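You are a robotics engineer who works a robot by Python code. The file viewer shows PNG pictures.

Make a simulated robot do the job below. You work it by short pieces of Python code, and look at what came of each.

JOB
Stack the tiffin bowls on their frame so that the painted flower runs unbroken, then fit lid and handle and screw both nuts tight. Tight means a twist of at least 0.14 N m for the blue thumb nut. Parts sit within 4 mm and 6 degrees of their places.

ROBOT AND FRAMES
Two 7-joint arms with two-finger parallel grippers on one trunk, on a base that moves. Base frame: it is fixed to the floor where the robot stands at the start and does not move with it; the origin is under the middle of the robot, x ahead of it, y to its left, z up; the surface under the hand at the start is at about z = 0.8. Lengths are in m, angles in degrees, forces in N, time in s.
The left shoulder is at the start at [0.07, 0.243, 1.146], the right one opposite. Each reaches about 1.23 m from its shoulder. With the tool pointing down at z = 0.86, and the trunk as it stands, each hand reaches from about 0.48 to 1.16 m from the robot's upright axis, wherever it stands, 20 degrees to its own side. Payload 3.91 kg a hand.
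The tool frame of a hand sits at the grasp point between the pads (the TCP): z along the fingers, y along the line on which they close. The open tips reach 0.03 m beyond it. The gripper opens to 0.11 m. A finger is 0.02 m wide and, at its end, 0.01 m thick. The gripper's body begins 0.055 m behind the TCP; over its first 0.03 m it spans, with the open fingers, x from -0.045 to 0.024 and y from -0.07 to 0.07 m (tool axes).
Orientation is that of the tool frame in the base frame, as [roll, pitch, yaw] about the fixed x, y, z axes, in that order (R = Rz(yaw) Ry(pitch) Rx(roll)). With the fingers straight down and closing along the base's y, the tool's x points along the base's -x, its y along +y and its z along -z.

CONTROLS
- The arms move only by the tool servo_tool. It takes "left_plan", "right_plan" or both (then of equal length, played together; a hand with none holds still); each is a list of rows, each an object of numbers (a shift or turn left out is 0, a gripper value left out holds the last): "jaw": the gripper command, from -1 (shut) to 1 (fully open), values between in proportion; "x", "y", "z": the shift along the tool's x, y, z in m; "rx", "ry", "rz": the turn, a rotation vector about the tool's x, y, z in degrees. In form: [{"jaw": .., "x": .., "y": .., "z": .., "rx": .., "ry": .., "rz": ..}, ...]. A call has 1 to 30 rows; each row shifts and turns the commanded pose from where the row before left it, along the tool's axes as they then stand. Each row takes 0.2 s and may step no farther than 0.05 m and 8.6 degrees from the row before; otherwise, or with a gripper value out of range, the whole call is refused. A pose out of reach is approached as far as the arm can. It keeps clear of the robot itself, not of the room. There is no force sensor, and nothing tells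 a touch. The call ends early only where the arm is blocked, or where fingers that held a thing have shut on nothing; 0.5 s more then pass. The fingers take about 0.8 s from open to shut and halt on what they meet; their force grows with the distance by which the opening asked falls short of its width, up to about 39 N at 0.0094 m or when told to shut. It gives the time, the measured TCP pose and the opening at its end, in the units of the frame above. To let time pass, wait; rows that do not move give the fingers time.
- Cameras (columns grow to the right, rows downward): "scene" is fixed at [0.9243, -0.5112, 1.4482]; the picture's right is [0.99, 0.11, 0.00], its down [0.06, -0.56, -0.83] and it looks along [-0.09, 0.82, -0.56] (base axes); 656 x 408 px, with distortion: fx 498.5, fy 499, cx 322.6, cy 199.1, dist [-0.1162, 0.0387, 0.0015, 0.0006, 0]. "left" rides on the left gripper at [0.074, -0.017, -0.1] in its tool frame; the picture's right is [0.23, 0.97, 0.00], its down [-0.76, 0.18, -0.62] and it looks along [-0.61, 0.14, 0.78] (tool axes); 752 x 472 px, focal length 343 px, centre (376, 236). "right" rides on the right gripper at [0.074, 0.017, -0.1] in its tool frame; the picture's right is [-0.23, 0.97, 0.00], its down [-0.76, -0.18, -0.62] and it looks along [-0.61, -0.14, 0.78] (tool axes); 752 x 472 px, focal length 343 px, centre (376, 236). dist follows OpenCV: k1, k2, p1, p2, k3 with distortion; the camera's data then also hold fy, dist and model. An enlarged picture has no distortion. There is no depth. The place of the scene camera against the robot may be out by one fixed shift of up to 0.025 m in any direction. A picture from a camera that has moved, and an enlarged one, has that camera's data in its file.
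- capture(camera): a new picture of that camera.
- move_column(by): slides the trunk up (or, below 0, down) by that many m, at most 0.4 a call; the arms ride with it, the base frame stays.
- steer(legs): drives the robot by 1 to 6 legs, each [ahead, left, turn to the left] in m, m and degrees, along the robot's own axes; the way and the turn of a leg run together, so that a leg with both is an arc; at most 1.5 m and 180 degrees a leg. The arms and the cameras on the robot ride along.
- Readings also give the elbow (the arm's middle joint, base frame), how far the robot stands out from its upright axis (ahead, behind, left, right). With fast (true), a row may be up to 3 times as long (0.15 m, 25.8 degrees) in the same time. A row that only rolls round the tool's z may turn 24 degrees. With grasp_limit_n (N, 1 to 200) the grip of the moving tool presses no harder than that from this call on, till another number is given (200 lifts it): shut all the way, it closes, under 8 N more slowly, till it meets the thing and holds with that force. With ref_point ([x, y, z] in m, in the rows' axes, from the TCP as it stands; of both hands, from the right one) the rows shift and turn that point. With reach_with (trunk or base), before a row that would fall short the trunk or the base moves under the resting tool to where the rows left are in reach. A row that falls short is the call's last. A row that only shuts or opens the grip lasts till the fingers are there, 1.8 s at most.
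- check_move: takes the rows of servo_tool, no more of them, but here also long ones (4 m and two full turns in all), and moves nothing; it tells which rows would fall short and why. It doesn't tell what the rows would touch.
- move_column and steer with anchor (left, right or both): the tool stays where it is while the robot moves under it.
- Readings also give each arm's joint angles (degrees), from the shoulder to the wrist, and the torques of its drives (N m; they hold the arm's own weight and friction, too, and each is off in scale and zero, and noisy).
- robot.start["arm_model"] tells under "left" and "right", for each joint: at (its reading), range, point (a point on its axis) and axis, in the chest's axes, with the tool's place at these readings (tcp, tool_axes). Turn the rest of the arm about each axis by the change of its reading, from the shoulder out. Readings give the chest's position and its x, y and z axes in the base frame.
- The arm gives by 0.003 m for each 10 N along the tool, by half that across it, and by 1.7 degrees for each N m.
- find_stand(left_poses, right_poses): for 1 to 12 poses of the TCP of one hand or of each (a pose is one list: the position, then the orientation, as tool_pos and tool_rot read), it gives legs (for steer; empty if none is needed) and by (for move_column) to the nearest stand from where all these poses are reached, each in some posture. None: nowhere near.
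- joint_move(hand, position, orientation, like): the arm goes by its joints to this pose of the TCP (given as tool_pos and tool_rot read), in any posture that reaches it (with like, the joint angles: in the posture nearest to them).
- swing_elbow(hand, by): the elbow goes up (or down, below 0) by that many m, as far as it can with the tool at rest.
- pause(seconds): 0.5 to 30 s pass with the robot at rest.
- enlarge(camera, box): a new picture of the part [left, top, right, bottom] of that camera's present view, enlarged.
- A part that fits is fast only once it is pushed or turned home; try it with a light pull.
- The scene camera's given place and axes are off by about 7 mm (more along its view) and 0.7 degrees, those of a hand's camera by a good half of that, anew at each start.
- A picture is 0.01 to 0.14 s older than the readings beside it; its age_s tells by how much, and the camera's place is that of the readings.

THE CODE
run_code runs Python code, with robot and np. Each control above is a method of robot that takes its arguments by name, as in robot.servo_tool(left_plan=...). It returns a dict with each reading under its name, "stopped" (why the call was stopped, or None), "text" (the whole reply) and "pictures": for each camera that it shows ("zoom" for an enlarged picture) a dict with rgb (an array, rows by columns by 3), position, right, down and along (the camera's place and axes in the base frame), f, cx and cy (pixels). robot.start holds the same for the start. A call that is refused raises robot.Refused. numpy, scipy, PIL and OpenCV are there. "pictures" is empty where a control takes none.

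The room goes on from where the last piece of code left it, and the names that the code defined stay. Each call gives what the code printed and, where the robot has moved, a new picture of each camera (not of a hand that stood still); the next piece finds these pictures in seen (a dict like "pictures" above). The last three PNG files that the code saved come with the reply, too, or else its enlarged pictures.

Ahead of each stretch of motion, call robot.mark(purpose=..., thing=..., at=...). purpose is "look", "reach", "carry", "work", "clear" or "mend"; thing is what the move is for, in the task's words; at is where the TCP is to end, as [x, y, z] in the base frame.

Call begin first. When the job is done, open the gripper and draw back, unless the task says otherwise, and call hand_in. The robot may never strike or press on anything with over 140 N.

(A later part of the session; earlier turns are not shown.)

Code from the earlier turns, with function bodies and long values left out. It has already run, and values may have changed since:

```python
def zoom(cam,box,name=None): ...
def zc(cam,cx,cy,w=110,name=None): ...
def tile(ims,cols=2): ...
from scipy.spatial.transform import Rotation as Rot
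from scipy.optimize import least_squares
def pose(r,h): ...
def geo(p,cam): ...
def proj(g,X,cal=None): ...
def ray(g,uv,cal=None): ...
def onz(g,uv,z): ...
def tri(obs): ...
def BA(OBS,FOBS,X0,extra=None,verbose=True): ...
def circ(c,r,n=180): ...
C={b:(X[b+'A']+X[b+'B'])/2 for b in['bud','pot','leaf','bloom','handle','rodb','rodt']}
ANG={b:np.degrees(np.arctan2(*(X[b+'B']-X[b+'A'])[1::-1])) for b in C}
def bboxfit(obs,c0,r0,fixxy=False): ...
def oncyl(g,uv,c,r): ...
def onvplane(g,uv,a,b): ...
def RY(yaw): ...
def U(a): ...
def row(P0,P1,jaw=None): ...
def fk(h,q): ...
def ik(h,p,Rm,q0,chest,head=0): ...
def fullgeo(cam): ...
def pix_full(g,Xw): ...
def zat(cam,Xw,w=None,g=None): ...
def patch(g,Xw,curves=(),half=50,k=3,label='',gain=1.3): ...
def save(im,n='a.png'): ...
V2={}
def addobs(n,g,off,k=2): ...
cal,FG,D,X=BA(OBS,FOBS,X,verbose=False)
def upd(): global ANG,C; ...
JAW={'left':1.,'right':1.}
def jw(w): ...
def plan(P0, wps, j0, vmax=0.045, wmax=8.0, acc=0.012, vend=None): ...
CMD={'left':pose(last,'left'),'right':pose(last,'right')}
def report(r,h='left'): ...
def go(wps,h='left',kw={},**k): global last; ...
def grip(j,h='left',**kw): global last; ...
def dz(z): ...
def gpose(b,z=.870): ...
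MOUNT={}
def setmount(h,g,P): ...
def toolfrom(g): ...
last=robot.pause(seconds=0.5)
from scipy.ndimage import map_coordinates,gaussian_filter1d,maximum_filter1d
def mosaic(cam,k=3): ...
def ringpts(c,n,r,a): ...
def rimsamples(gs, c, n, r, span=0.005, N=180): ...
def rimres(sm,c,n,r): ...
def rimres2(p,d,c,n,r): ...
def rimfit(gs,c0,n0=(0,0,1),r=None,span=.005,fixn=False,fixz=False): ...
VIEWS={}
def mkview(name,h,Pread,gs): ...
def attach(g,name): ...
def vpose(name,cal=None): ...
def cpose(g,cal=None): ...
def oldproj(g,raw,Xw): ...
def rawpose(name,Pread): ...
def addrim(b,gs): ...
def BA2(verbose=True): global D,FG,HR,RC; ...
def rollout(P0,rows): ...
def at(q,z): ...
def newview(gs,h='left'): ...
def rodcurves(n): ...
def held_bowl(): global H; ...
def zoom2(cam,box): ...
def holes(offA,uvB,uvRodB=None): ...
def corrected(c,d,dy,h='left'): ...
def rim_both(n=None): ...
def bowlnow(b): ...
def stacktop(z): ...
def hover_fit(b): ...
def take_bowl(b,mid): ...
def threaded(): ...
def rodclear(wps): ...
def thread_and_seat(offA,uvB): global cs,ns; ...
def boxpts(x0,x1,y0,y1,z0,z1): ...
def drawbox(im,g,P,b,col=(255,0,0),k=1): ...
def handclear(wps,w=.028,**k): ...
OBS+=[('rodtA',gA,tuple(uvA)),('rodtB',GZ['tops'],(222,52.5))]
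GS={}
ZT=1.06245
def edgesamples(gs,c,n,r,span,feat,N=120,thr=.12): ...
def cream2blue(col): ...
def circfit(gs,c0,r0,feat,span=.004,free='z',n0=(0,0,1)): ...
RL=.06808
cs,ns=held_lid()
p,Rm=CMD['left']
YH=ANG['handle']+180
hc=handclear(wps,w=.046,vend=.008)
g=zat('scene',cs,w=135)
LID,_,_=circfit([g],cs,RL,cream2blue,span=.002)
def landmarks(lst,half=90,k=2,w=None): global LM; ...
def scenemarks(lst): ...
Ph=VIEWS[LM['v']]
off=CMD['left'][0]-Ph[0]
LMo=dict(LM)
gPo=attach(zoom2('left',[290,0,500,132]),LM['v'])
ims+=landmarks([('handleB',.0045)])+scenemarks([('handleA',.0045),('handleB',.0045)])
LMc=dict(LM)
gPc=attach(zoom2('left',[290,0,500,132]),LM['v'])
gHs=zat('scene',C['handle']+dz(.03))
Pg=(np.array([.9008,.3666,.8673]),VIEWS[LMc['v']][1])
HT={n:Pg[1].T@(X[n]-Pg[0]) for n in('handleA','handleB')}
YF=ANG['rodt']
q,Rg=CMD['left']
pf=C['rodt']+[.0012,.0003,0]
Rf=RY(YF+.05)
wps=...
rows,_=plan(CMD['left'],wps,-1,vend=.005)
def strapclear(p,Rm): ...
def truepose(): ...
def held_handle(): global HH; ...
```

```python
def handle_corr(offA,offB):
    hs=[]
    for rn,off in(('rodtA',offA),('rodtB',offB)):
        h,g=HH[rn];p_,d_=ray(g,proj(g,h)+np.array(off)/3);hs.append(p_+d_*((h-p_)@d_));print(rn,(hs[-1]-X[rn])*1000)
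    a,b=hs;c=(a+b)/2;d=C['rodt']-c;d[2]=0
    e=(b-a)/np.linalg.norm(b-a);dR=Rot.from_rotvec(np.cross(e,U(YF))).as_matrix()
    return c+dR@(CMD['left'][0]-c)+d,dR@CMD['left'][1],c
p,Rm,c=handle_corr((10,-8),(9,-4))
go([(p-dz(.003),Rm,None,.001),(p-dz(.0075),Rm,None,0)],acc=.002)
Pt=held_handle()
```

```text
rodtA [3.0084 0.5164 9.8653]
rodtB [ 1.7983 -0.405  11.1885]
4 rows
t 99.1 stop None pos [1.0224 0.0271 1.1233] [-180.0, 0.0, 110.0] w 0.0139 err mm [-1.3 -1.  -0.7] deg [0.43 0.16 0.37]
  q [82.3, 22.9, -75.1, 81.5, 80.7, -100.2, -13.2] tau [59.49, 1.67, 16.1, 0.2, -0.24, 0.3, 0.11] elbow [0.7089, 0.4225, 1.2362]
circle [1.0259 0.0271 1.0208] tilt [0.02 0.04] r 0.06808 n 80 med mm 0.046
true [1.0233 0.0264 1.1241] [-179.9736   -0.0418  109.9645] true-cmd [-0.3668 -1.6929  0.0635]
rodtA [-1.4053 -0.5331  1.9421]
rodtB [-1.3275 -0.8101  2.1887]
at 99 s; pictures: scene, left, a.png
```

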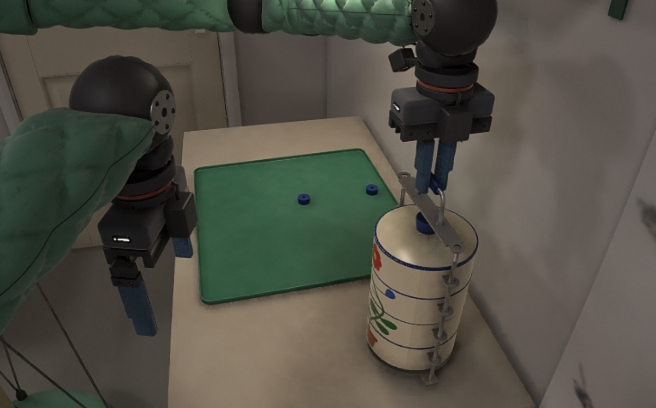

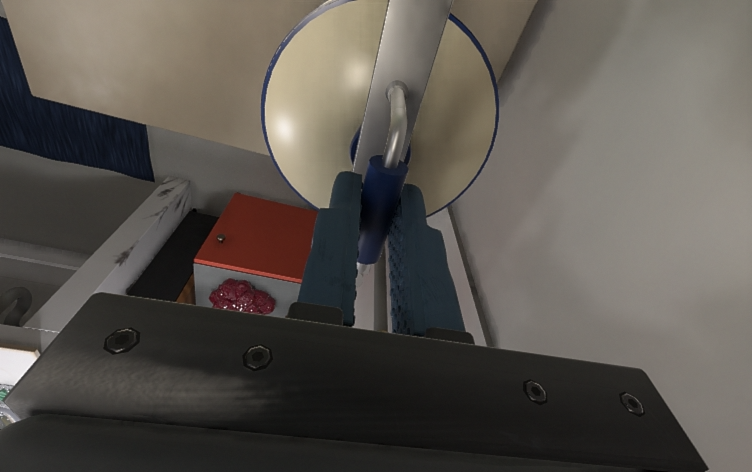

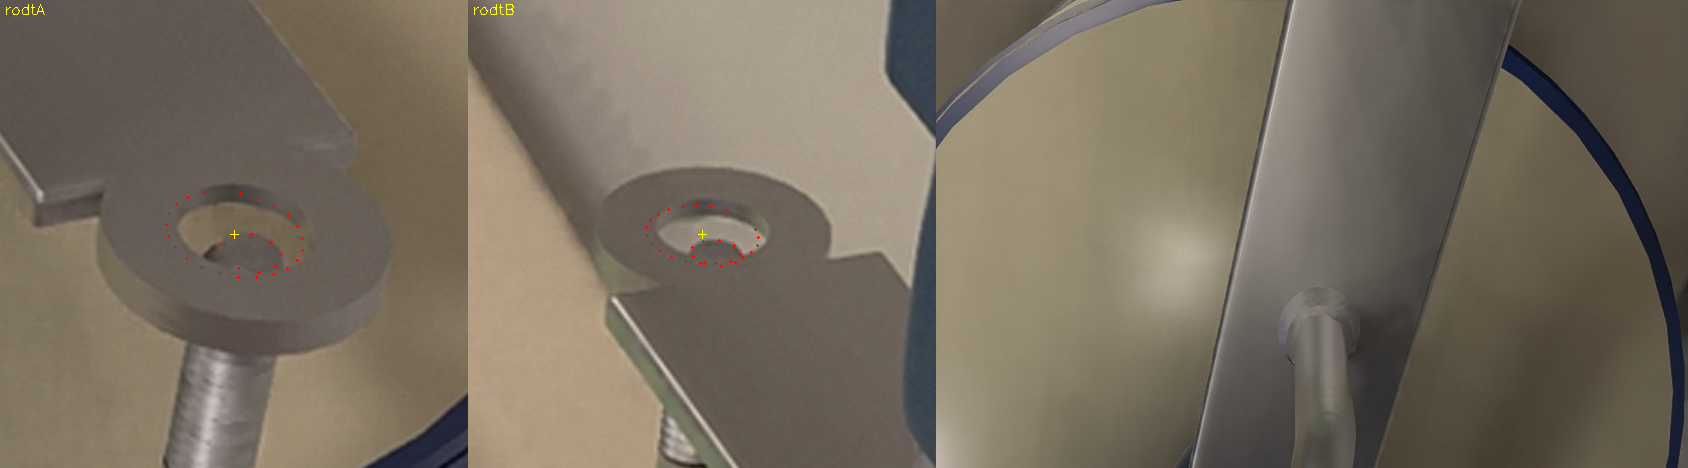

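```python
p,Rm=CMD['left']
go([(p+[.0005,.0003,-.0125],Rm,None,0)],acc=.002)
Pt=held_handle()
FLAT={}
for n,hole,vs in[('nut1',(477,491),[(463,345),(538,356),(597,403),(624,476),(612,552),(564,608),(493,632),(418,622),(359,577),(331,509),(341,435),(389,373)]),('nut2',(799,486),[(789,393),(850,400),(897,427),(916,468),(903,516),(863,556),(810,577),(752,572),(704,541),(683,495),(691,448),(730,410)])]:
    uv=np.array([o[2] for o in OBS if o[1] is V2[n]][0]);c=onz(V2[n],uv,X[n][2])
    pts=np.array([onz(V2[n],uv+(np.array(v)-hole)/2,X[n][2])-c for v in vs]);a=np.arctan2(pts[:,1],pts[:,0])
    FLAT[n]=(np.degrees(np.angle(np.exp(12j*a).mean()))/12+15)%30;print(n,FLAT[n],np.round(np.degrees(a)%30),np.linalg.norm(pts,axis=1).mean())
p_,d_=ray(V2['cam'],(180,55));Pv=vpose('L2');p_=Pv[1].T@(p_-Pv[0]);d_=Pv[1].T@d_;print('camera corner',[p_+d_*(y-p_[1])/d_[1] for y in(-.01,-.03)])
CMD['right']=pose(last,'right')
RS=RY(200)@Rot.from_euler('y',-60,degrees=True).as_matrix();print(RS)
TIP=np.array([.0097,0,.0286]);cp=at(LID-.048*U(20),1.0255);pS=cp-RS@TIP;print(pS)
wpsR=[(pS+dz(.03)-.03*U(20),RS,-1,.03),(pS+dz(.010),RS,None,0)]
rowsR,_=plan(CMD['right'],wpsR,1,vend=.006);print(len(rowsR),robot.check_move(right_plan=rowsR)['text'])
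```

```text
5 rows
t 100.4 stop None pos [1.0234 0.0278 1.1128] [-180.0, 0.0, 110.0] w 0.0139 err mm [-0.8 -0.6  1.3] deg [0.43 0.16 0.37]
  q [81.6, 23.0, -75.2, 81.4, 80.2, -99.7, -13.4] tau [56.5, 1.7, 14.35, 0.63, -0.06, 0.56, 0.14] elbow [0.7105, 0.4227, 1.2298]
circle [1.026  0.0273 1.0225] tilt [ 0.03 -0.01] r 0.06808 n 79 med mm 0.047
true [1.024  0.0276 1.1125] [-179.9684   -0.0322  109.9859] true-cmd [-0.1978 -0.804   1.0348]
rodtA [-0.7091  0.6553 -9.5727]
rodtB [-0.6895  0.357  -9.3539]
nut1 4.3297838312585455 [18. 19. 20. 19. 19. 19. 19. 19. 20. 20. 20. 19.] 0.01404356703261637
nut2 5.298580643519854 [19. 19. 21. 24. 23. 20. 20. 21. 20. 19. 19. 19.] 0.013994279308367852
camera corner [array([ 0.1003, -0.01  , -0.1163]), array([ 0.0936, -0.03  , -0.1213])]
[[-0.4698 -0.342   0.8138]
 [-0.171   0.9397  0.2962]
 [-0.866   0.     -0.5   ]]
[0.9626 0.0032 1.0482]
14 every row is in reach
at 100 s; pictures: scene, left, a.png
```

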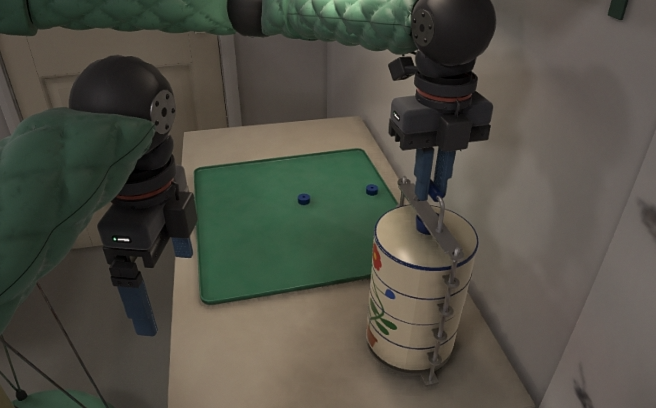

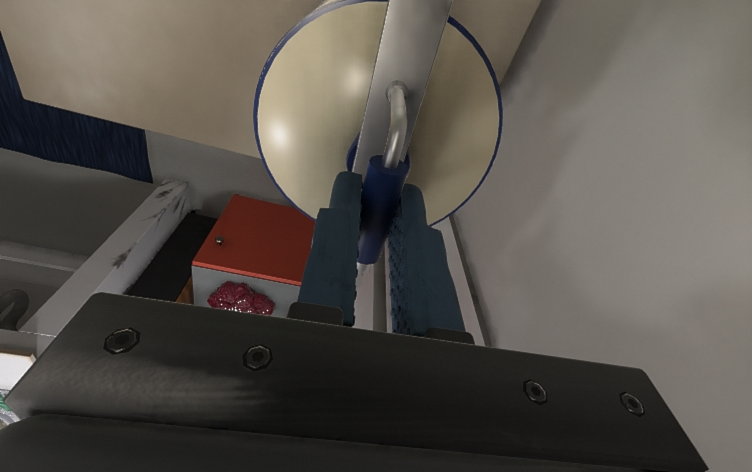

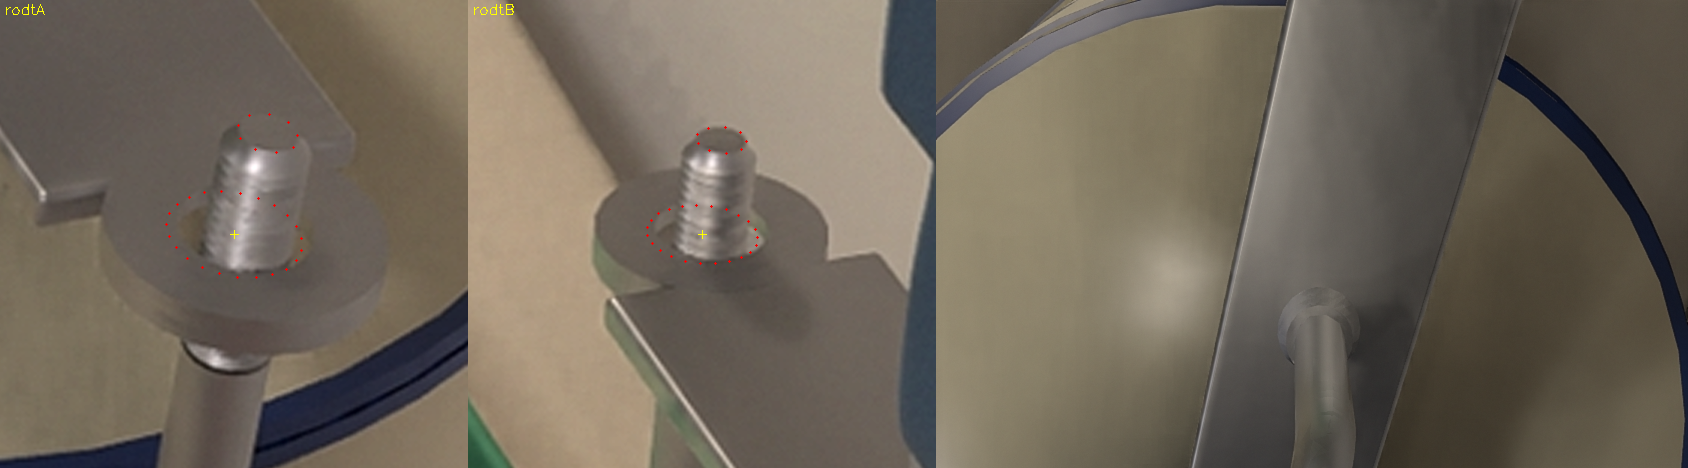

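```python
p,Rm=CMD['left']
robot.mark(purpose='clear',thing='handle',at=(p+.07*U(110)+dz(.025)).tolist())
grip(jw(.042))
q=at(X['nut2'],.8362)+[.0015,0,0];Rg=RY(274.5)
wpsL=[(p+.07*U(110)+dz(.025),RY(112),None,.03),(np.array([.965,.28,1.06]),RY(190),None,.06),(at(q,.92),Rg,None,.03),(at(q,.860),Rg,None,0)]
rowsL,jl=plan(CMD['left'],wpsL,JAW['left'],vend=.008,wmax=8.5,acc=.015);print(len(rowsL),handclear(wpsL,w=.042,vend=.008))
n=len(rowsL);rr=[{'x':0.}]*(n-len(rowsR))+rowsR
print(robot.check_move(left_plan=rowsL[:30],right_plan=rr[:30])['text'])
if n<=30:
    robot.mark(purpose='reach',thing='thumb nut (left hand); lid, to steady the tiffin (right hand)',at=q.tolist())
    last=robot.servo_tool(left_plan=rowsL,right_plan=rr)
    CMD['left']=(wpsL[-1][0],Rg);CMD['right']=(wpsR[-1][0],RS);JAW['right']=-1
    report(last);report(last,'right')
```

```text
t 101.2 stop None pos [1.0235 0.0285 1.1115] [180.0, 0.0, 109.6] w 0.0419 err mm [-0.7  0.1  0. ] deg [ 0.43  0.15 -0.03]
  q [81.5, 23.0, -75.2, 81.6, 80.0, -99.5, -13.7] tau [58.93, 2.7, 15.77, 1.12, -0.2, 0.25, 0.26] elbow [0.7085, 0.4239, 1.2301]
26 [62, 46, 36, 34, 29, 29, 34, 43, 58, 75, 93, 108, 121, 132, 142, 155, 162, 160, 162, 169, 179, 193, 210, 221, 232, 234, 234, 234]
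every row is in reach
t 107.5 stop None pos [0.9563 0.4494 0.8596] [180.0, 0.3, -85.6] w 0.0419 err mm [-1.4 -0.8 -0.4] deg [ 0.3   0.02 -0.1 ]
  q [56.8, 53.9, -66.7, 86.4, 70.8, -84.3, 123.9] tau [44.48, 18.36, 15.38, 2.91, -0.1, 0.37, 0.12] elbow [0.4974, 0.6573, 1.1201]
t 107.5 stop None pos [0.9619 0.0035 1.0609] [-179.8, 59.7, -160.1] w 0.0001 err mm [-0.7  0.3  2.7] deg [-0.2   0.25 -0.27]
  q [69.7, 35.6, -80.8, 112.8, -160.0, 62.8, -112.3] tau [48.94, -2.79, 20.2, 4.77, -0.36, 0.07, -0.46] elbow [0.6338, -0.5278, 1.1412]
at 107 s; pictures: scene, right, left
```

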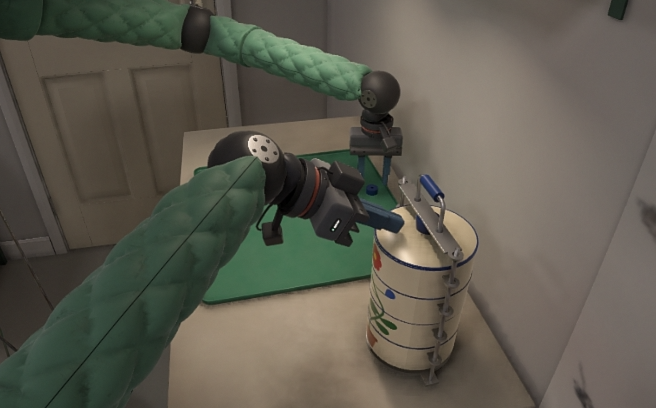

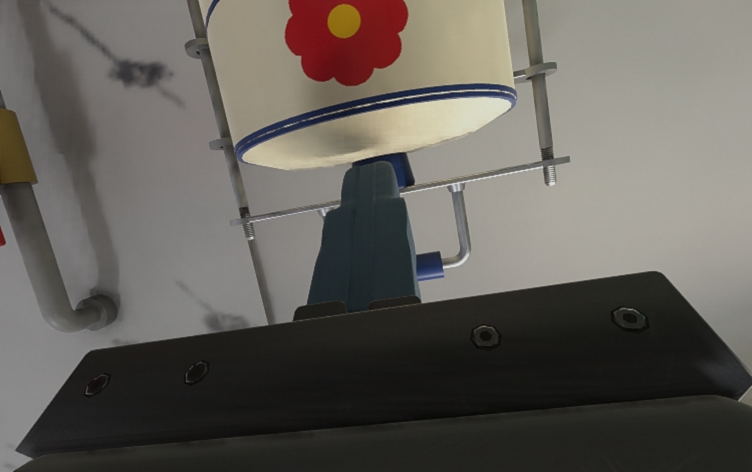

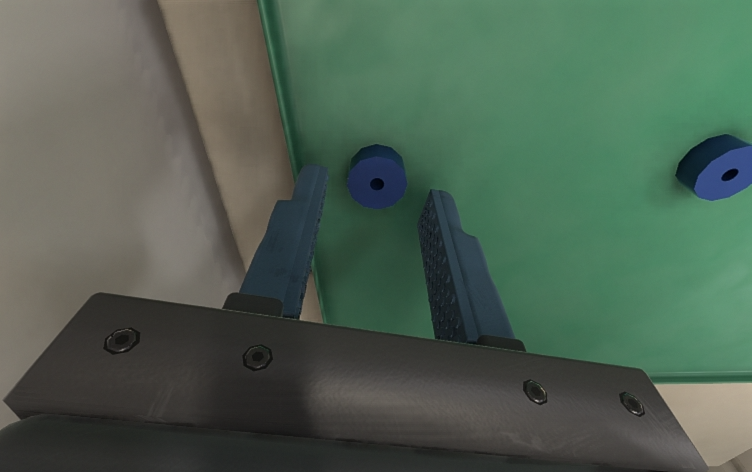

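```python
ims=landmarks([('nut2',.0033),('nut1',.0033)]);Pn=VIEWS[LM['v']];print(Pn[0],Rot.from_matrix(Pn[1]).as_euler('xyz',degrees=True))
for uv in[(300,140),(312,200),(325,290)]: print(Pn[1].T@(onz(LM['gl'],uv,.805)-Pn[0]))
def rightview():
    global RV
    gr=fullgeo('right');RV={n:zat('right',X[n],g=gr) for n in('rodtA','rodtB')};RV['g']=gr;RV['v']=newview(list(RV.values()),'right')
    return [patch(RV[n],X[n],[circ(X[n],.002,12),circ(at(X[n],1.0532),.0095,24)],half=90,k=2,label='R '+n) for n in('rodtA','rodtB')]
ims+=rightview()+scenemarks([('rodtA',.002),('rodtB',.002),('nut2',.0033)])
save(tile(ims,4));print(VIEWS[RV['v']][0])
g=zat('scene',cp,w=110);gz=zat('left',X['nut2'],w=260);save(tile([np.clip(g['rgb']*1.4,0,255).astype(np.uint8),gz['rgb']]),'b.png')
```

```text
[0.9568 0.4499 0.8598] [179.9761   0.2567 -85.6418]
[ 0.0066 -0.0376  0.0547]
[-0.0252 -0.0284  0.0549]
[-0.0929 -0.0123  0.0552]
[0.9611 0.0029 1.0592]
at 107 s; pictures: a.png, b.png
```

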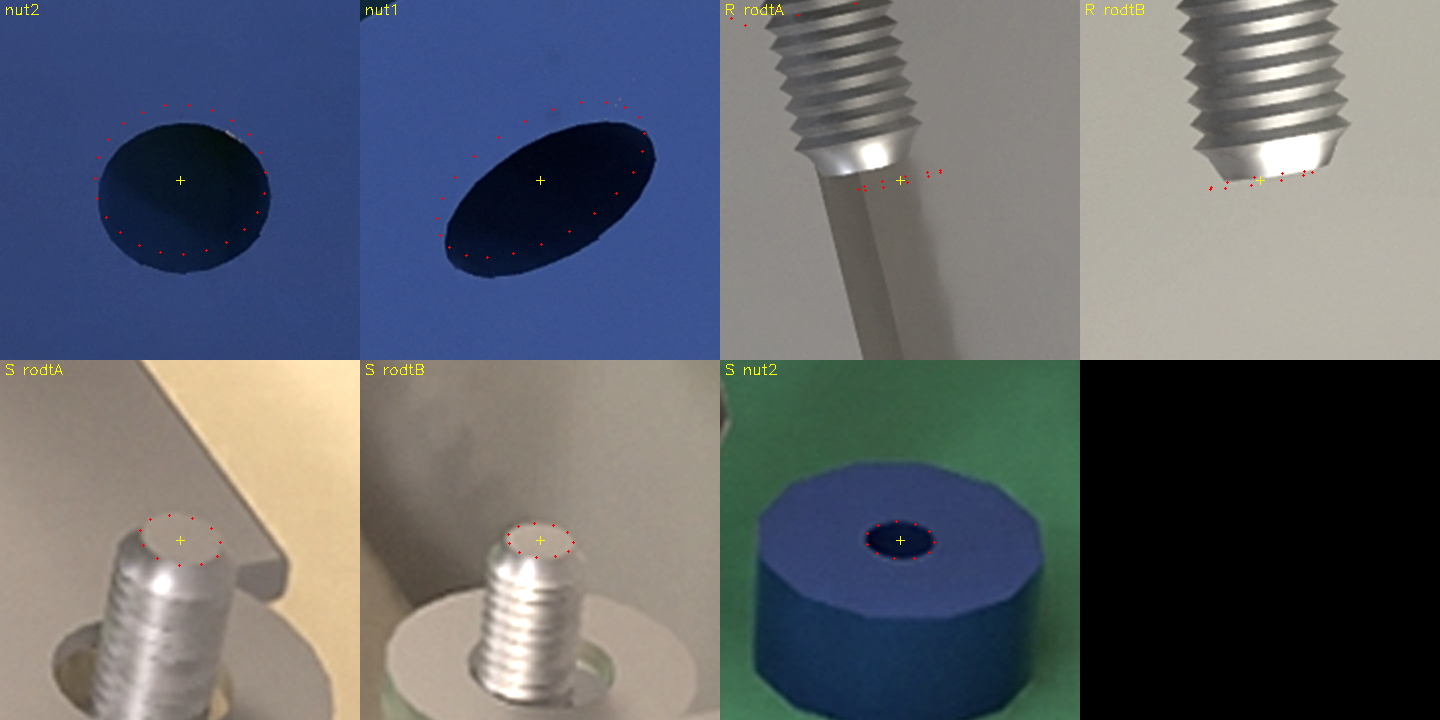

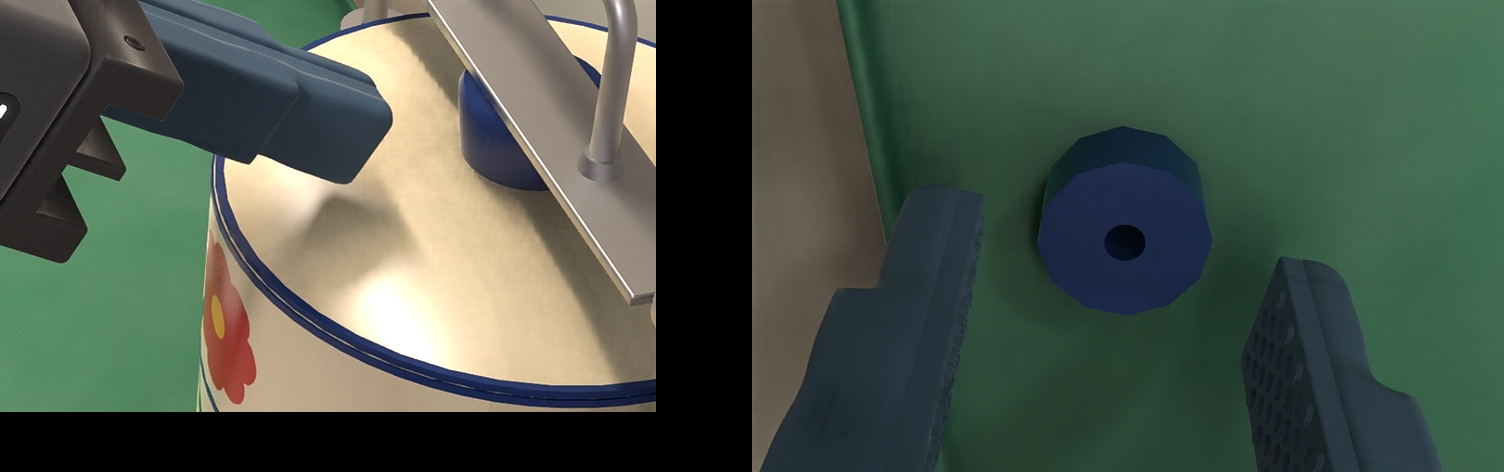

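```python
def both(wL,wR,kw={},**k):
    global last
    a,ja=plan(CMD['left'],wL,JAW['left'],**k);b,jb=plan(CMD['right'],wR,JAW['right'],acc=.002)
    n=max(len(a),len(b));a=a+[{'x':0.}]*(n-len(a));b=b+[{'x':0.}]*(n-len(b))
    last=robot.servo_tool(left_plan=a,right_plan=b,**kw)
    CMD['left']=(np.array(wL[-1][0]),wL[-1][1]);CMD['right']=(np.array(wR[-1][0]),wR[-1][1]);JAW['left']=ja;JAW['right']=jb;report(last);report(last,'right')
TR0=np.array(last['right_joint torques'])
nw=onz(LM['nut2'],proj(LM['nut2'],X['nut2'])+np.array([4,17])/2,X['nut2'][2]);print(nw-Pn[0])
q=CMD['left'][0]+at(nw,.8362)-Pn[0];Rg=CMD['left'][1]
robot.mark(purpose='reach',thing='thumb nut (left hand); lid, to steady the tiffin (right hand)',at=q.tolist())
both([(q+dz(.018),Rg,jw(.036),0),(q,Rg,None,0)],[(CMD['right'][0]+[.001,0,-.0135],RS,None,0)],acc=.004,vend=.003)
ims=landmarks([('nut2',.0033)]);Pn=VIEWS[LM['v']];print(Pn[0],Rot.from_matrix(Pn[1]).as_euler('xyz',degrees=True))
ims+=rightview()+scenemarks([('rodtA',.002),('rodtB',.002)]);ims.append(patch(zat('scene',X['nut2']),X['nut2'],half=90,k=2))
save(tile(ims,3))
```

```text
[-0.001  0.001 -0.042]
t 108.7 stop None pos [0.9543 0.4509 0.8375] [180.0, 0.2, -85.6] w 0.0363 err mm [-2.4 -0.3  1.1] deg [ 0.2   0.02 -0.1 ]
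  q [56.3, 53.5, -68.0, 85.1, 70.7, -82.3, 123.5] tau [44.16, 17.91, 15.04, 2.4, -0.21, 0.33, 0.11] elbow [0.4975, 0.6584, 1.1132]
t 108.7 stop None pos [0.9622 0.0034 1.0527] [-179.8, 60.3, -160.1] w 0.0001 err mm [-1.4  0.2  8. ] deg [ 0.01 -0.32 -0.27]
  q [68.9, 35.5, -80.9, 112.2, -161.5, 61.9, -111.9] tau [36.76, -1.83, 12.25, 1.1, 1.23, 0.98, -0.35] elbow [0.6319, -0.5282, 1.1349]
[0.9549 0.4508 0.8375] [179.9314   0.1947 -85.6056]
at 109 s; pictures: scene, right, left, a.png
```

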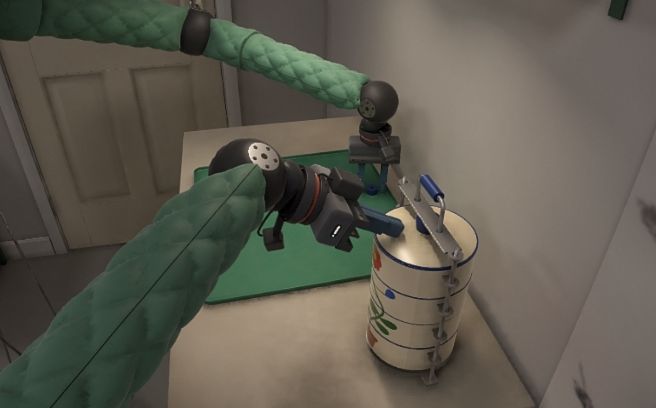

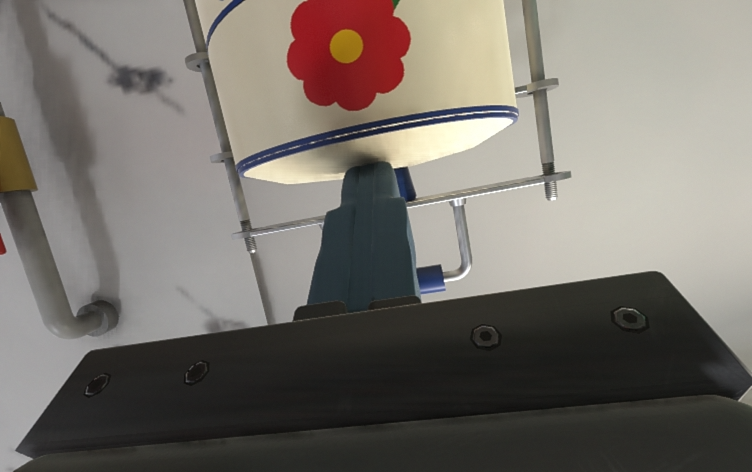

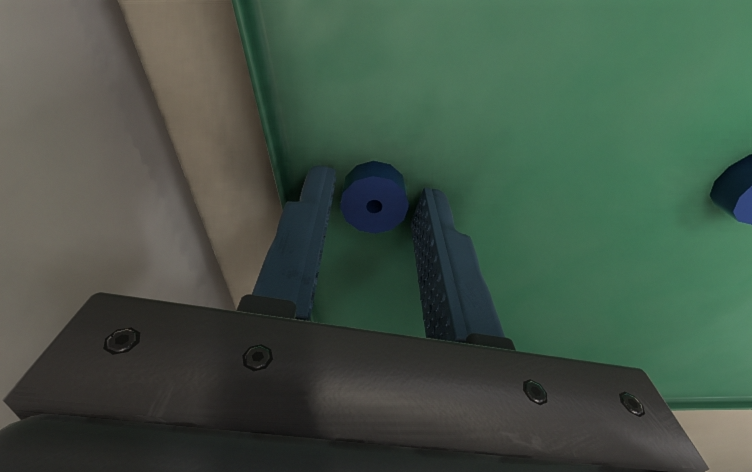

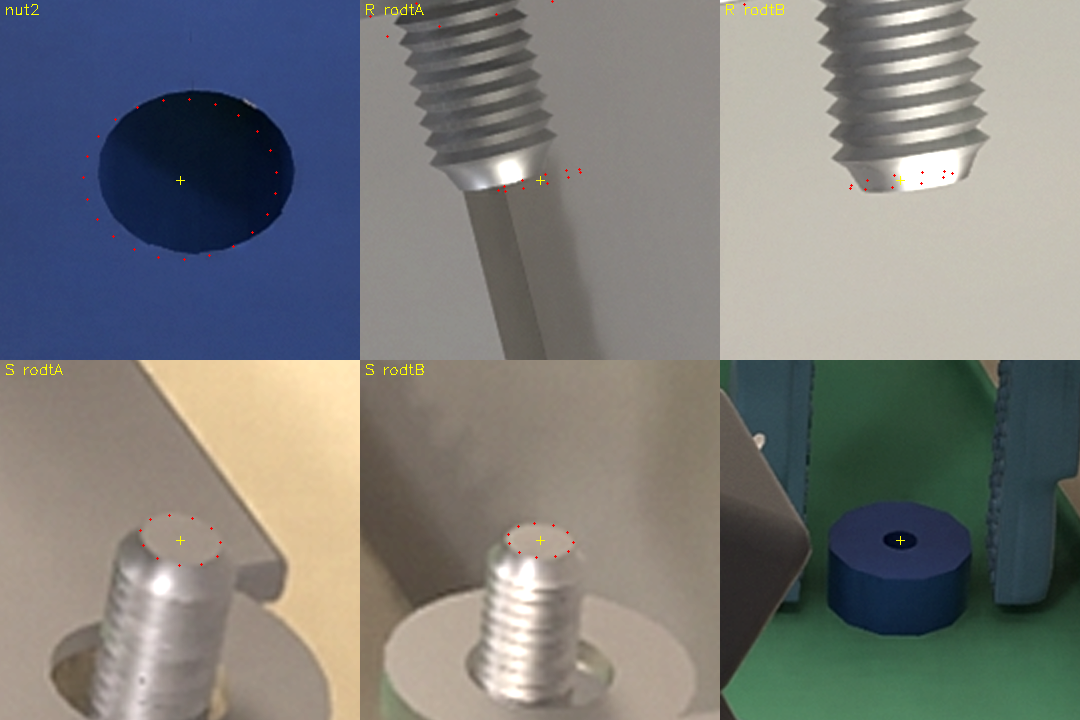

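```python
RTIP={'rodtA':(RV['rodtA'],proj(RV['rodtA'],X['rodtA'])+np.array([-38,3])/2),'rodtB':(RV['rodtB'],proj(RV['rodtB'],X['rodtB'])+np.array([15,4])/2)}
robot.mark(purpose='reach',thing='thumb nut',at=CMD['left'][0].tolist())
grip(-1,grasp_limit_n=35)
NH=.0132
def dark2blue(col):
    gr=gaussian_filter1d(col[:,2],2,order=1);i=12+np.argmax(gr[12:-12]);return i if col[i+8,2]>col[i-8,2]+12 else None
def nut_in_hand(zt):
    # ray to the centre of the nut's top hole, in the tool frame
    g=zoom2('left',[312,166,437,245]);g['p'],g['R']=MOUNT['left'];c=np.array([0,0,zt])
    for sp in(.002,.0008):
        sm=edgesamples([g],c,np.array([0,0,1.]),.0033,sp,dark2blue,N=48);pts=np.array([onz(g,uv,zt) for _,uv,_,_ in sm])
        o=least_squares(lambda x:(np.linalg.norm(pts[:,:2]-x[:2],axis=1)-x[2])/.0001,[c[0],c[1],.0033],loss='cauchy',x_scale=.001);c=np.array([*o.x[:2],zt])
    print('nut in tool',c*1000,'r',o.x[2],len(sm));return c,g
gl=fullgeo('left');Pc=VIEWS[newview([gl])];print(Pc[0])
zt=(Pc[0][2]+Pn[0][2])/2-X['nut2'][2]
NT,g1=nut_in_hand(zt)
if .022<last['left_width']<.030:
    q,Rg=CMD['left'];pf=X['rodtA']-Rg@NT+[.0005,.001,0]
    zh=ZT+NH+zt+.005
    wps=[(at(q,.95),Rg,None,.05),(np.array([.985,.17,1.148]),Rg,None,.05),(at(pf,1.148),Rg,None,.02),(at(pf,zh),Rg,None,0)]
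    rows,_=plan(CMD['left'],wps,-1,vend=.005);print(robot.check_move(left_plan=rows)['text'])
    robot.mark(purpose='carry',thing='thumb nut',at=at(pf,zh-.006).tolist())
    go(wps,vend=.005)
    NT,g2=nut_in_hand(zt)
def nutlook(rn,wide=190):
    global NL
    gl=fullgeo('left');P=VIEWS[newview([gl])];top=P[0]+P[1]@NT
    gs=zat('scene',X[rn]);gr=zat('right',X[rn],g=RV['g'],w=wide);attach(gr,RV['v']);NL=dict(P=P,top=top,gs=gs,gr=gr)
    print('top by readings - tip',(top-X[rn])*1000,'tip px in right',proj(gr,ray(*RTIP[rn])[0]+ray(*RTIP[rn])[1]*.2))
    a=patch(gs,X[rn],[circ(X[rn],.002,10),circ(at(X[rn],top[2]),.0033,16)],half=118,k=2,gain=1.7)
    save(np.hstack([a,np.clip(gr['rgb']*1.3,0,255).astype(np.uint8)]))
nutlook('rodtA')
```

```text
t 109.5 stop None pos [0.9548 0.4501 0.8373] [-179.8, 0.1, -85.6] w 0.0261 err mm [-1.9 -1.1  0.9] deg [ 0.12 -0.19 -0.1 ]
  q [56.2, 53.6, -68.0, 85.3, 70.6, -82.0, 123.5] tau [44.16, 17.91, 15.26, 3.11, -0.21, 0.36, 0.14] elbow [0.4936, 0.6568, 1.114]
[0.9551 0.4512 0.8374]
nut in tool [ 0.6413  0.0071 19.6823] r 0.003336432818275008 48
every row is in reach
22 rows
t 114.8 stop None pos [ 1.0512 -0.0513  1.0998] [-179.8, 0.2, -85.6] w 0.0261 err mm [-2.9 -2.2 -0.5] deg [ 0.21 -0.18 -0.1 ]
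  q [80.1, 13.4, -72.8, 71.5, 75.3, -100.5, 149.5] tau [60.57, 0.48, 14.83, 1.65, -0.07, 0.25, 0.15] elbow [0.7296, 0.3332, 1.2157]
nut in tool [ 0.6547  0.0089 19.6823] r 0.0033407137090661373 48
top by readings - tip [-1.6501 -0.6803 17.7768] tip px in right [363.4981 236.9425]
at 115 s; pictures: scene, left, a.png
```

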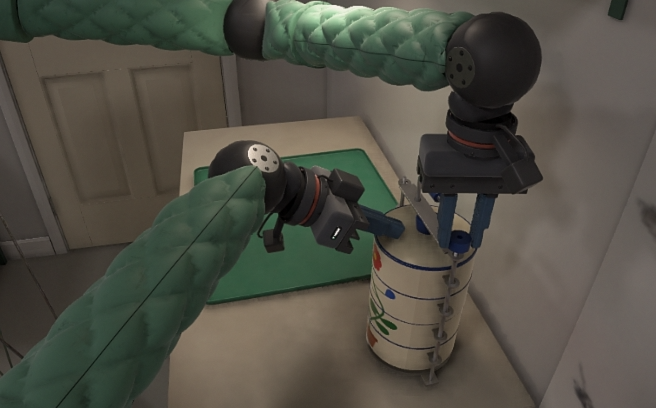

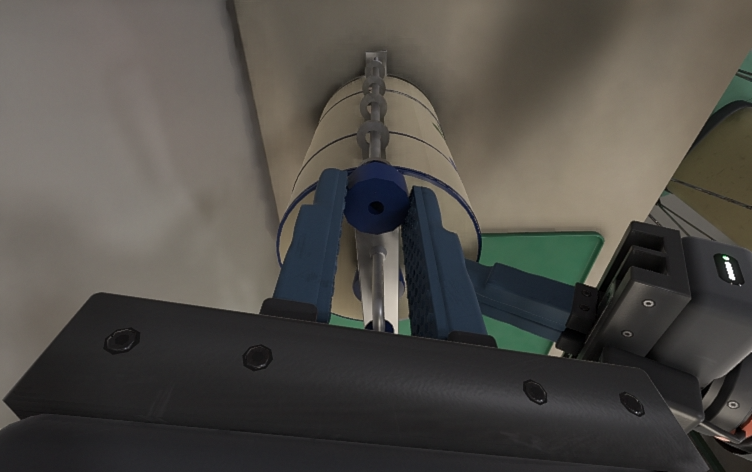

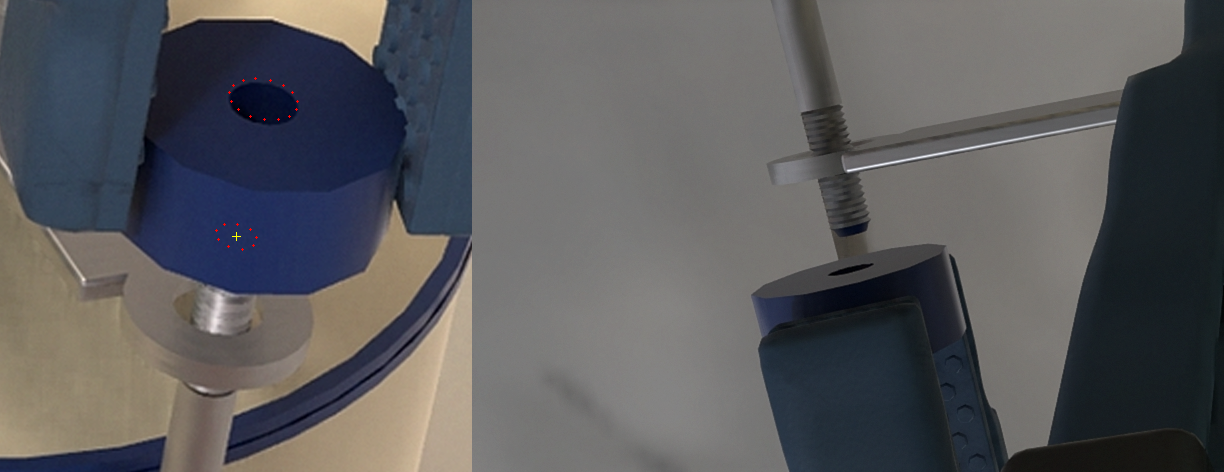

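```python
def nut_off(rn,offS,offR):
    def res(d):
        return np.concatenate([proj(NL['gs'],X[rn]+d+dz(NH))-proj(NL['gs'],X[rn])-np.array(offS)/2,proj(NL['gr'],X[rn]+d)-proj(NL['gr'],X[rn])-np.array(offR)])
    o=least_squares(res,np.zeros(3),x_scale=.001);print('nut bottom - tip mm',o.x*1000,o.fun);return o.x
dN=nut_off('rodtA',(27,-133),(-2,36))
report(last,'right');print(last['chest position'],last['chest axes'])
ims=scenemarks([('rodtB',.002),('rodbA',.003)])+rightview();save(tile(ims,4))
```

```text
nut bottom - tip mm [-0.303  -1.501   5.2089] [-0.0003  0.0069  0.0039  0.0033]
t 114.8 stop None pos [0.9621 0.0017 1.0518] [179.9, 60.5, -160.4] w 0.0001 err mm [-1.5 -1.5  7.1] deg [ 0.22 -0.45 -0.31]
  q [68.9, 35.4, -80.9, 112.4, -161.7, 62.2, -111.7] tau [35.06, -1.42, 11.58, 1.87, 1.54, 1.35, -0.5] elbow [0.6335, -0.5253, 1.1377]
[0.1425, -0.0011, 1.2951] [[1.0, 0.0001, -0.01], [-0.0001, 1.0, 0.0014], [0.01, -0.0014, 0.9999]]
at 115 s; pictures: a.png
```

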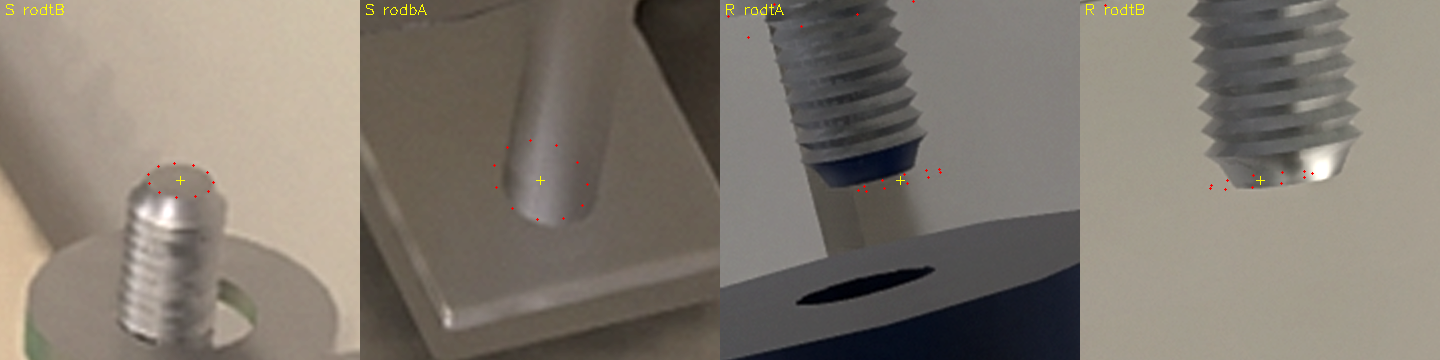

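```python
p,Rm=CMD['left'];Z0=p[2]-dN[2];p=p-at(dN,0)
go([(p-dz(.002),Rm,None,.001),(p-dz(.007),Rm,None,0)],acc=.0015)
nut_in_hand(zt);nutlook('rodtA')
```

```text
4 rows
t 115.8 stop None pos [ 1.053  -0.0484  1.0932] [-179.9, 0.2, -85.6] w 0.0261 err mm [-1.4 -0.8 -0.1] deg [ 0.21 -0.08 -0.1 ]
  q [79.8, 13.5, -72.9, 71.3, 75.0, -100.2, 149.2] tau [60.5, 1.49, 14.21, 1.63, -0.2, 0.37, 0.18] elbow [0.7274, 0.3357, 1.2109]
nut in tool [ 0.658   0.0136 19.6823] r 0.003337771167637334 48
top by readings - tip [-0.3096  1.6129 11.3721] tip px in right [364.6057 237.0951]
at 116 s; pictures: scene, left, a.png
```

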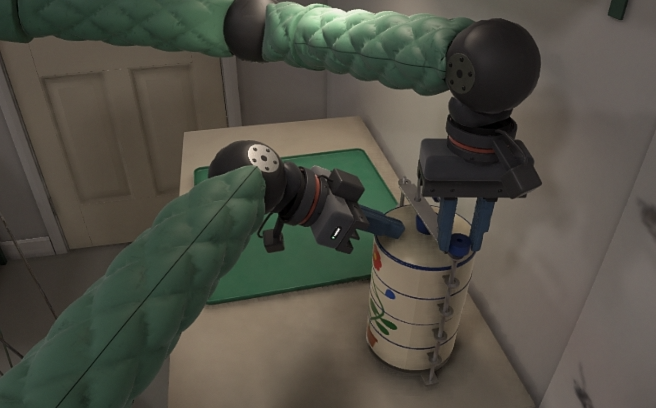

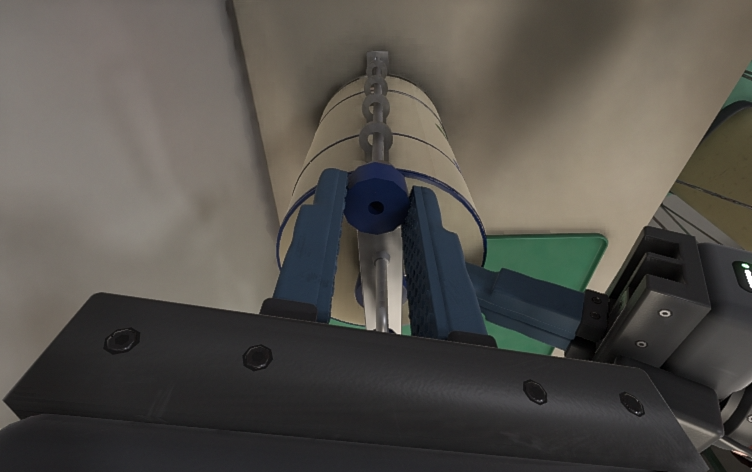

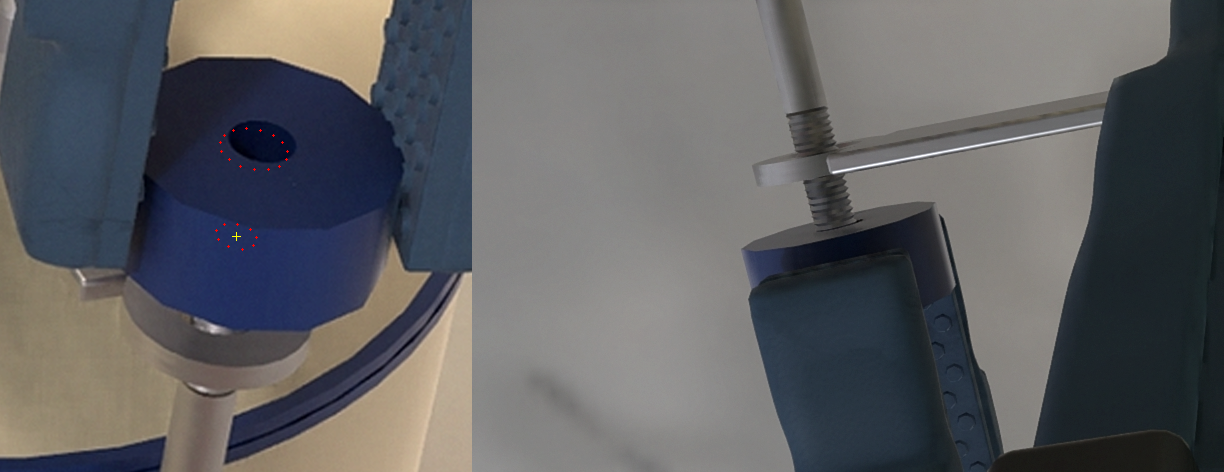

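```python
nut_off('rodtA',(26,-95),(3,-12))
robot.mark(purpose='work',thing='thumb nut',at=at(CMD['left'][0],1.086).tolist())
p,Rm=CMD['left'];go([(p+[-.0004,-.0005,-.0025],Rm,None,0)],acc=.0015)
def rzoom(rn,w=130):
    g=zat('right',at(X[rn],1.058),g=RV['g'],w=w);return np.clip(g['rgb']*1.5,0,255).astype(np.uint8)
i0=rzoom('rodtA');save(i0)
```

```text
nut bottom - tip mm [ 0.901   0.7568 -1.5162] [-0.0304  0.5555  0.3136  0.2605]
2 rows
t 116.3 stop None pos [ 1.0529 -0.0486  1.0928] [-179.9, 0.2, -85.6] w 0.0261 err mm [-1.1 -0.5  2. ] deg [ 0.21 -0.08 -0.1 ]
  q [79.7, 13.5, -72.8, 71.3, 74.9, -100.2, 149.2] tau [57.35, 1.37, 12.74, 1.23, -0.41, 0.41, 0.15] elbow [0.7274, 0.3357, 1.2109]
at 116 s; pictures: scene, a.png
```

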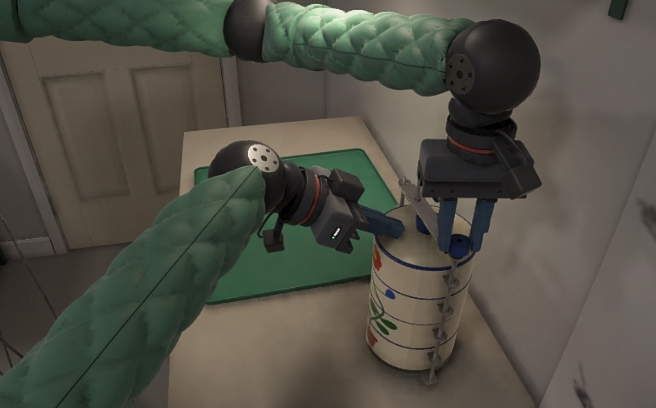

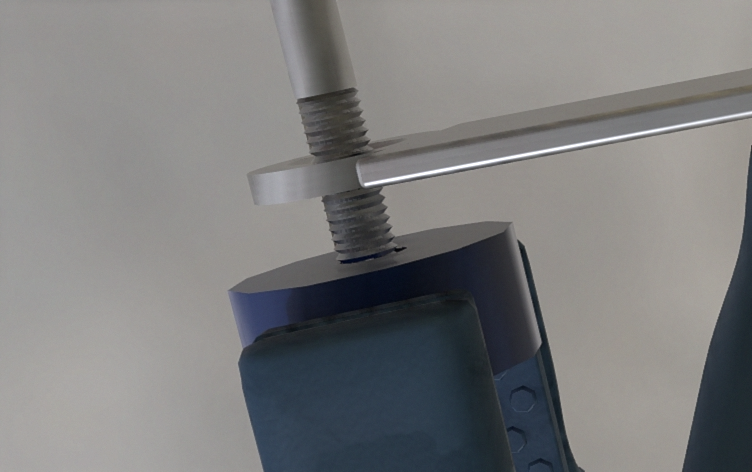

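```python
def turn(deg,down=0.,shift=(0,0,0),step=15.,jaw=None,kw={}):
    global last
    p,Rm=CMD['left'];c=p+Rm@NT;n=max(1,int(np.ceil(abs(deg)/step)));rows=[];Pp=CMD['left']
    for i in range(1,n+1):
        Rn=Rot.from_euler('z',-deg*i/n,degrees=True).as_matrix()@Rm
        Pn=(c+np.array(shift)*min(1,2*i/n)-dz(down*i/n)-Rn@NT,Rn);rows.append(row(Pp,Pn,jaw));Pp=Pn
    last=robot.servo_tool(left_plan=rows,fast=bool(abs(deg)/n>8.5),**kw);CMD['left']=Pp;report(last)
    if last['stopped']: print(last['text'])
def szoom(rn):
    return patch(zat('scene',X[rn]),X[rn],[circ(X[rn],.002,10)],half=118,k=2,gain=1.7)
turn(90,down=.0005,shift=(-.0006,-.0006,0))
nut_in_hand(zt);save(np.hstack([szoom('rodtA'),rzoom('rodtA')]))
```

```text
t 117.9 stop None pos [ 1.0534 -0.0498  1.0889] [180.0, 0.2, -175.4] w 0.0261 err mm [-0.7 -0.5 -1.4] deg [ 0.02 -0.2   0.1 ]
  q [82.4, 14.1, -77.8, 71.1, 78.9, -96.9, 60.1] tau [59.91, 0.86, 13.91, 0.84, -0.16, 0.11, 0.26] elbow [0.7317, 0.3397, 1.2336]
nut in tool [ 0.7117 -0.0061 19.6823] r 0.0033358843319663866 48
at 118 s; pictures: scene, left, a.png
```

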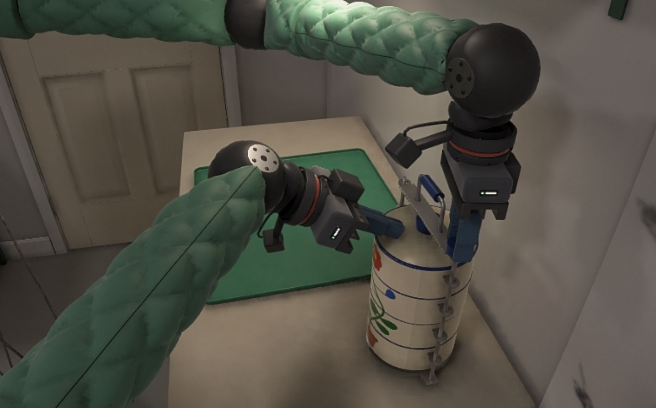

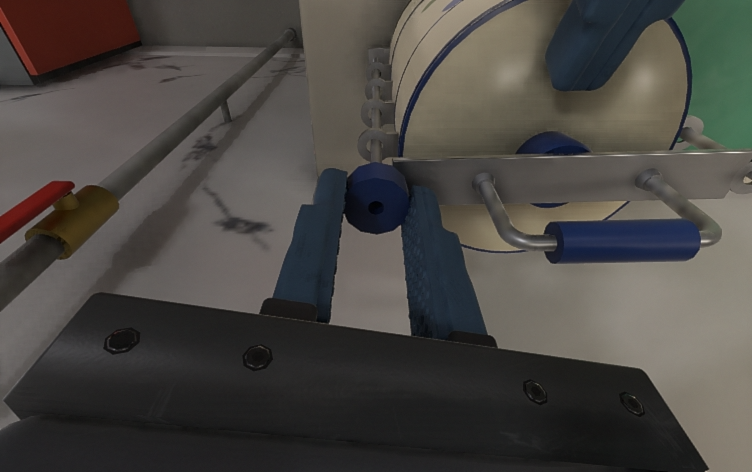

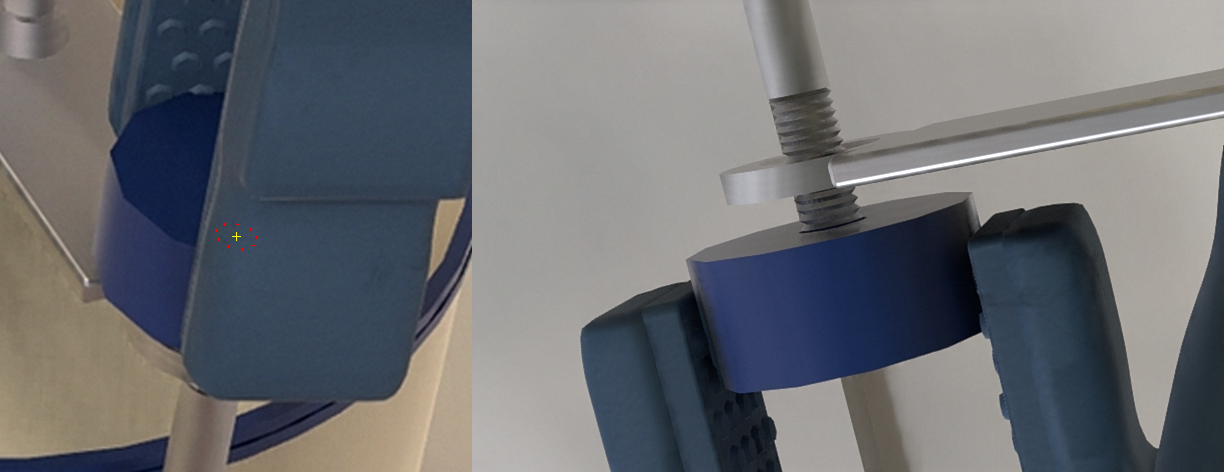

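```python
turn(90,down=.002,step=18)
nut_in_hand(zt);save(np.hstack([szoom('rodtA'),rzoom('rodtA')]))
```

```text
t 119.4 stop None pos [ 1.0527 -0.0513  1.0898] [179.9, 0.3, 94.1] w 0.0261 err mm [-0.8 -1.3  1.5] deg [-0.29 -0.12 -0.4 ]
  q [84.1, 14.5, -80.9, 71.2, 81.8, -94.7, -30.0] tau [56.63, 3.26, 10.61, -1.64, -0.62, -0.66, 0.25] elbow [0.7299, 0.3442, 1.2455]
nut in tool [ 0.7094 -0.0128 19.6823] r 0.0033355182875550184 48
at 119 s; pictures: scene, left, a.png
```

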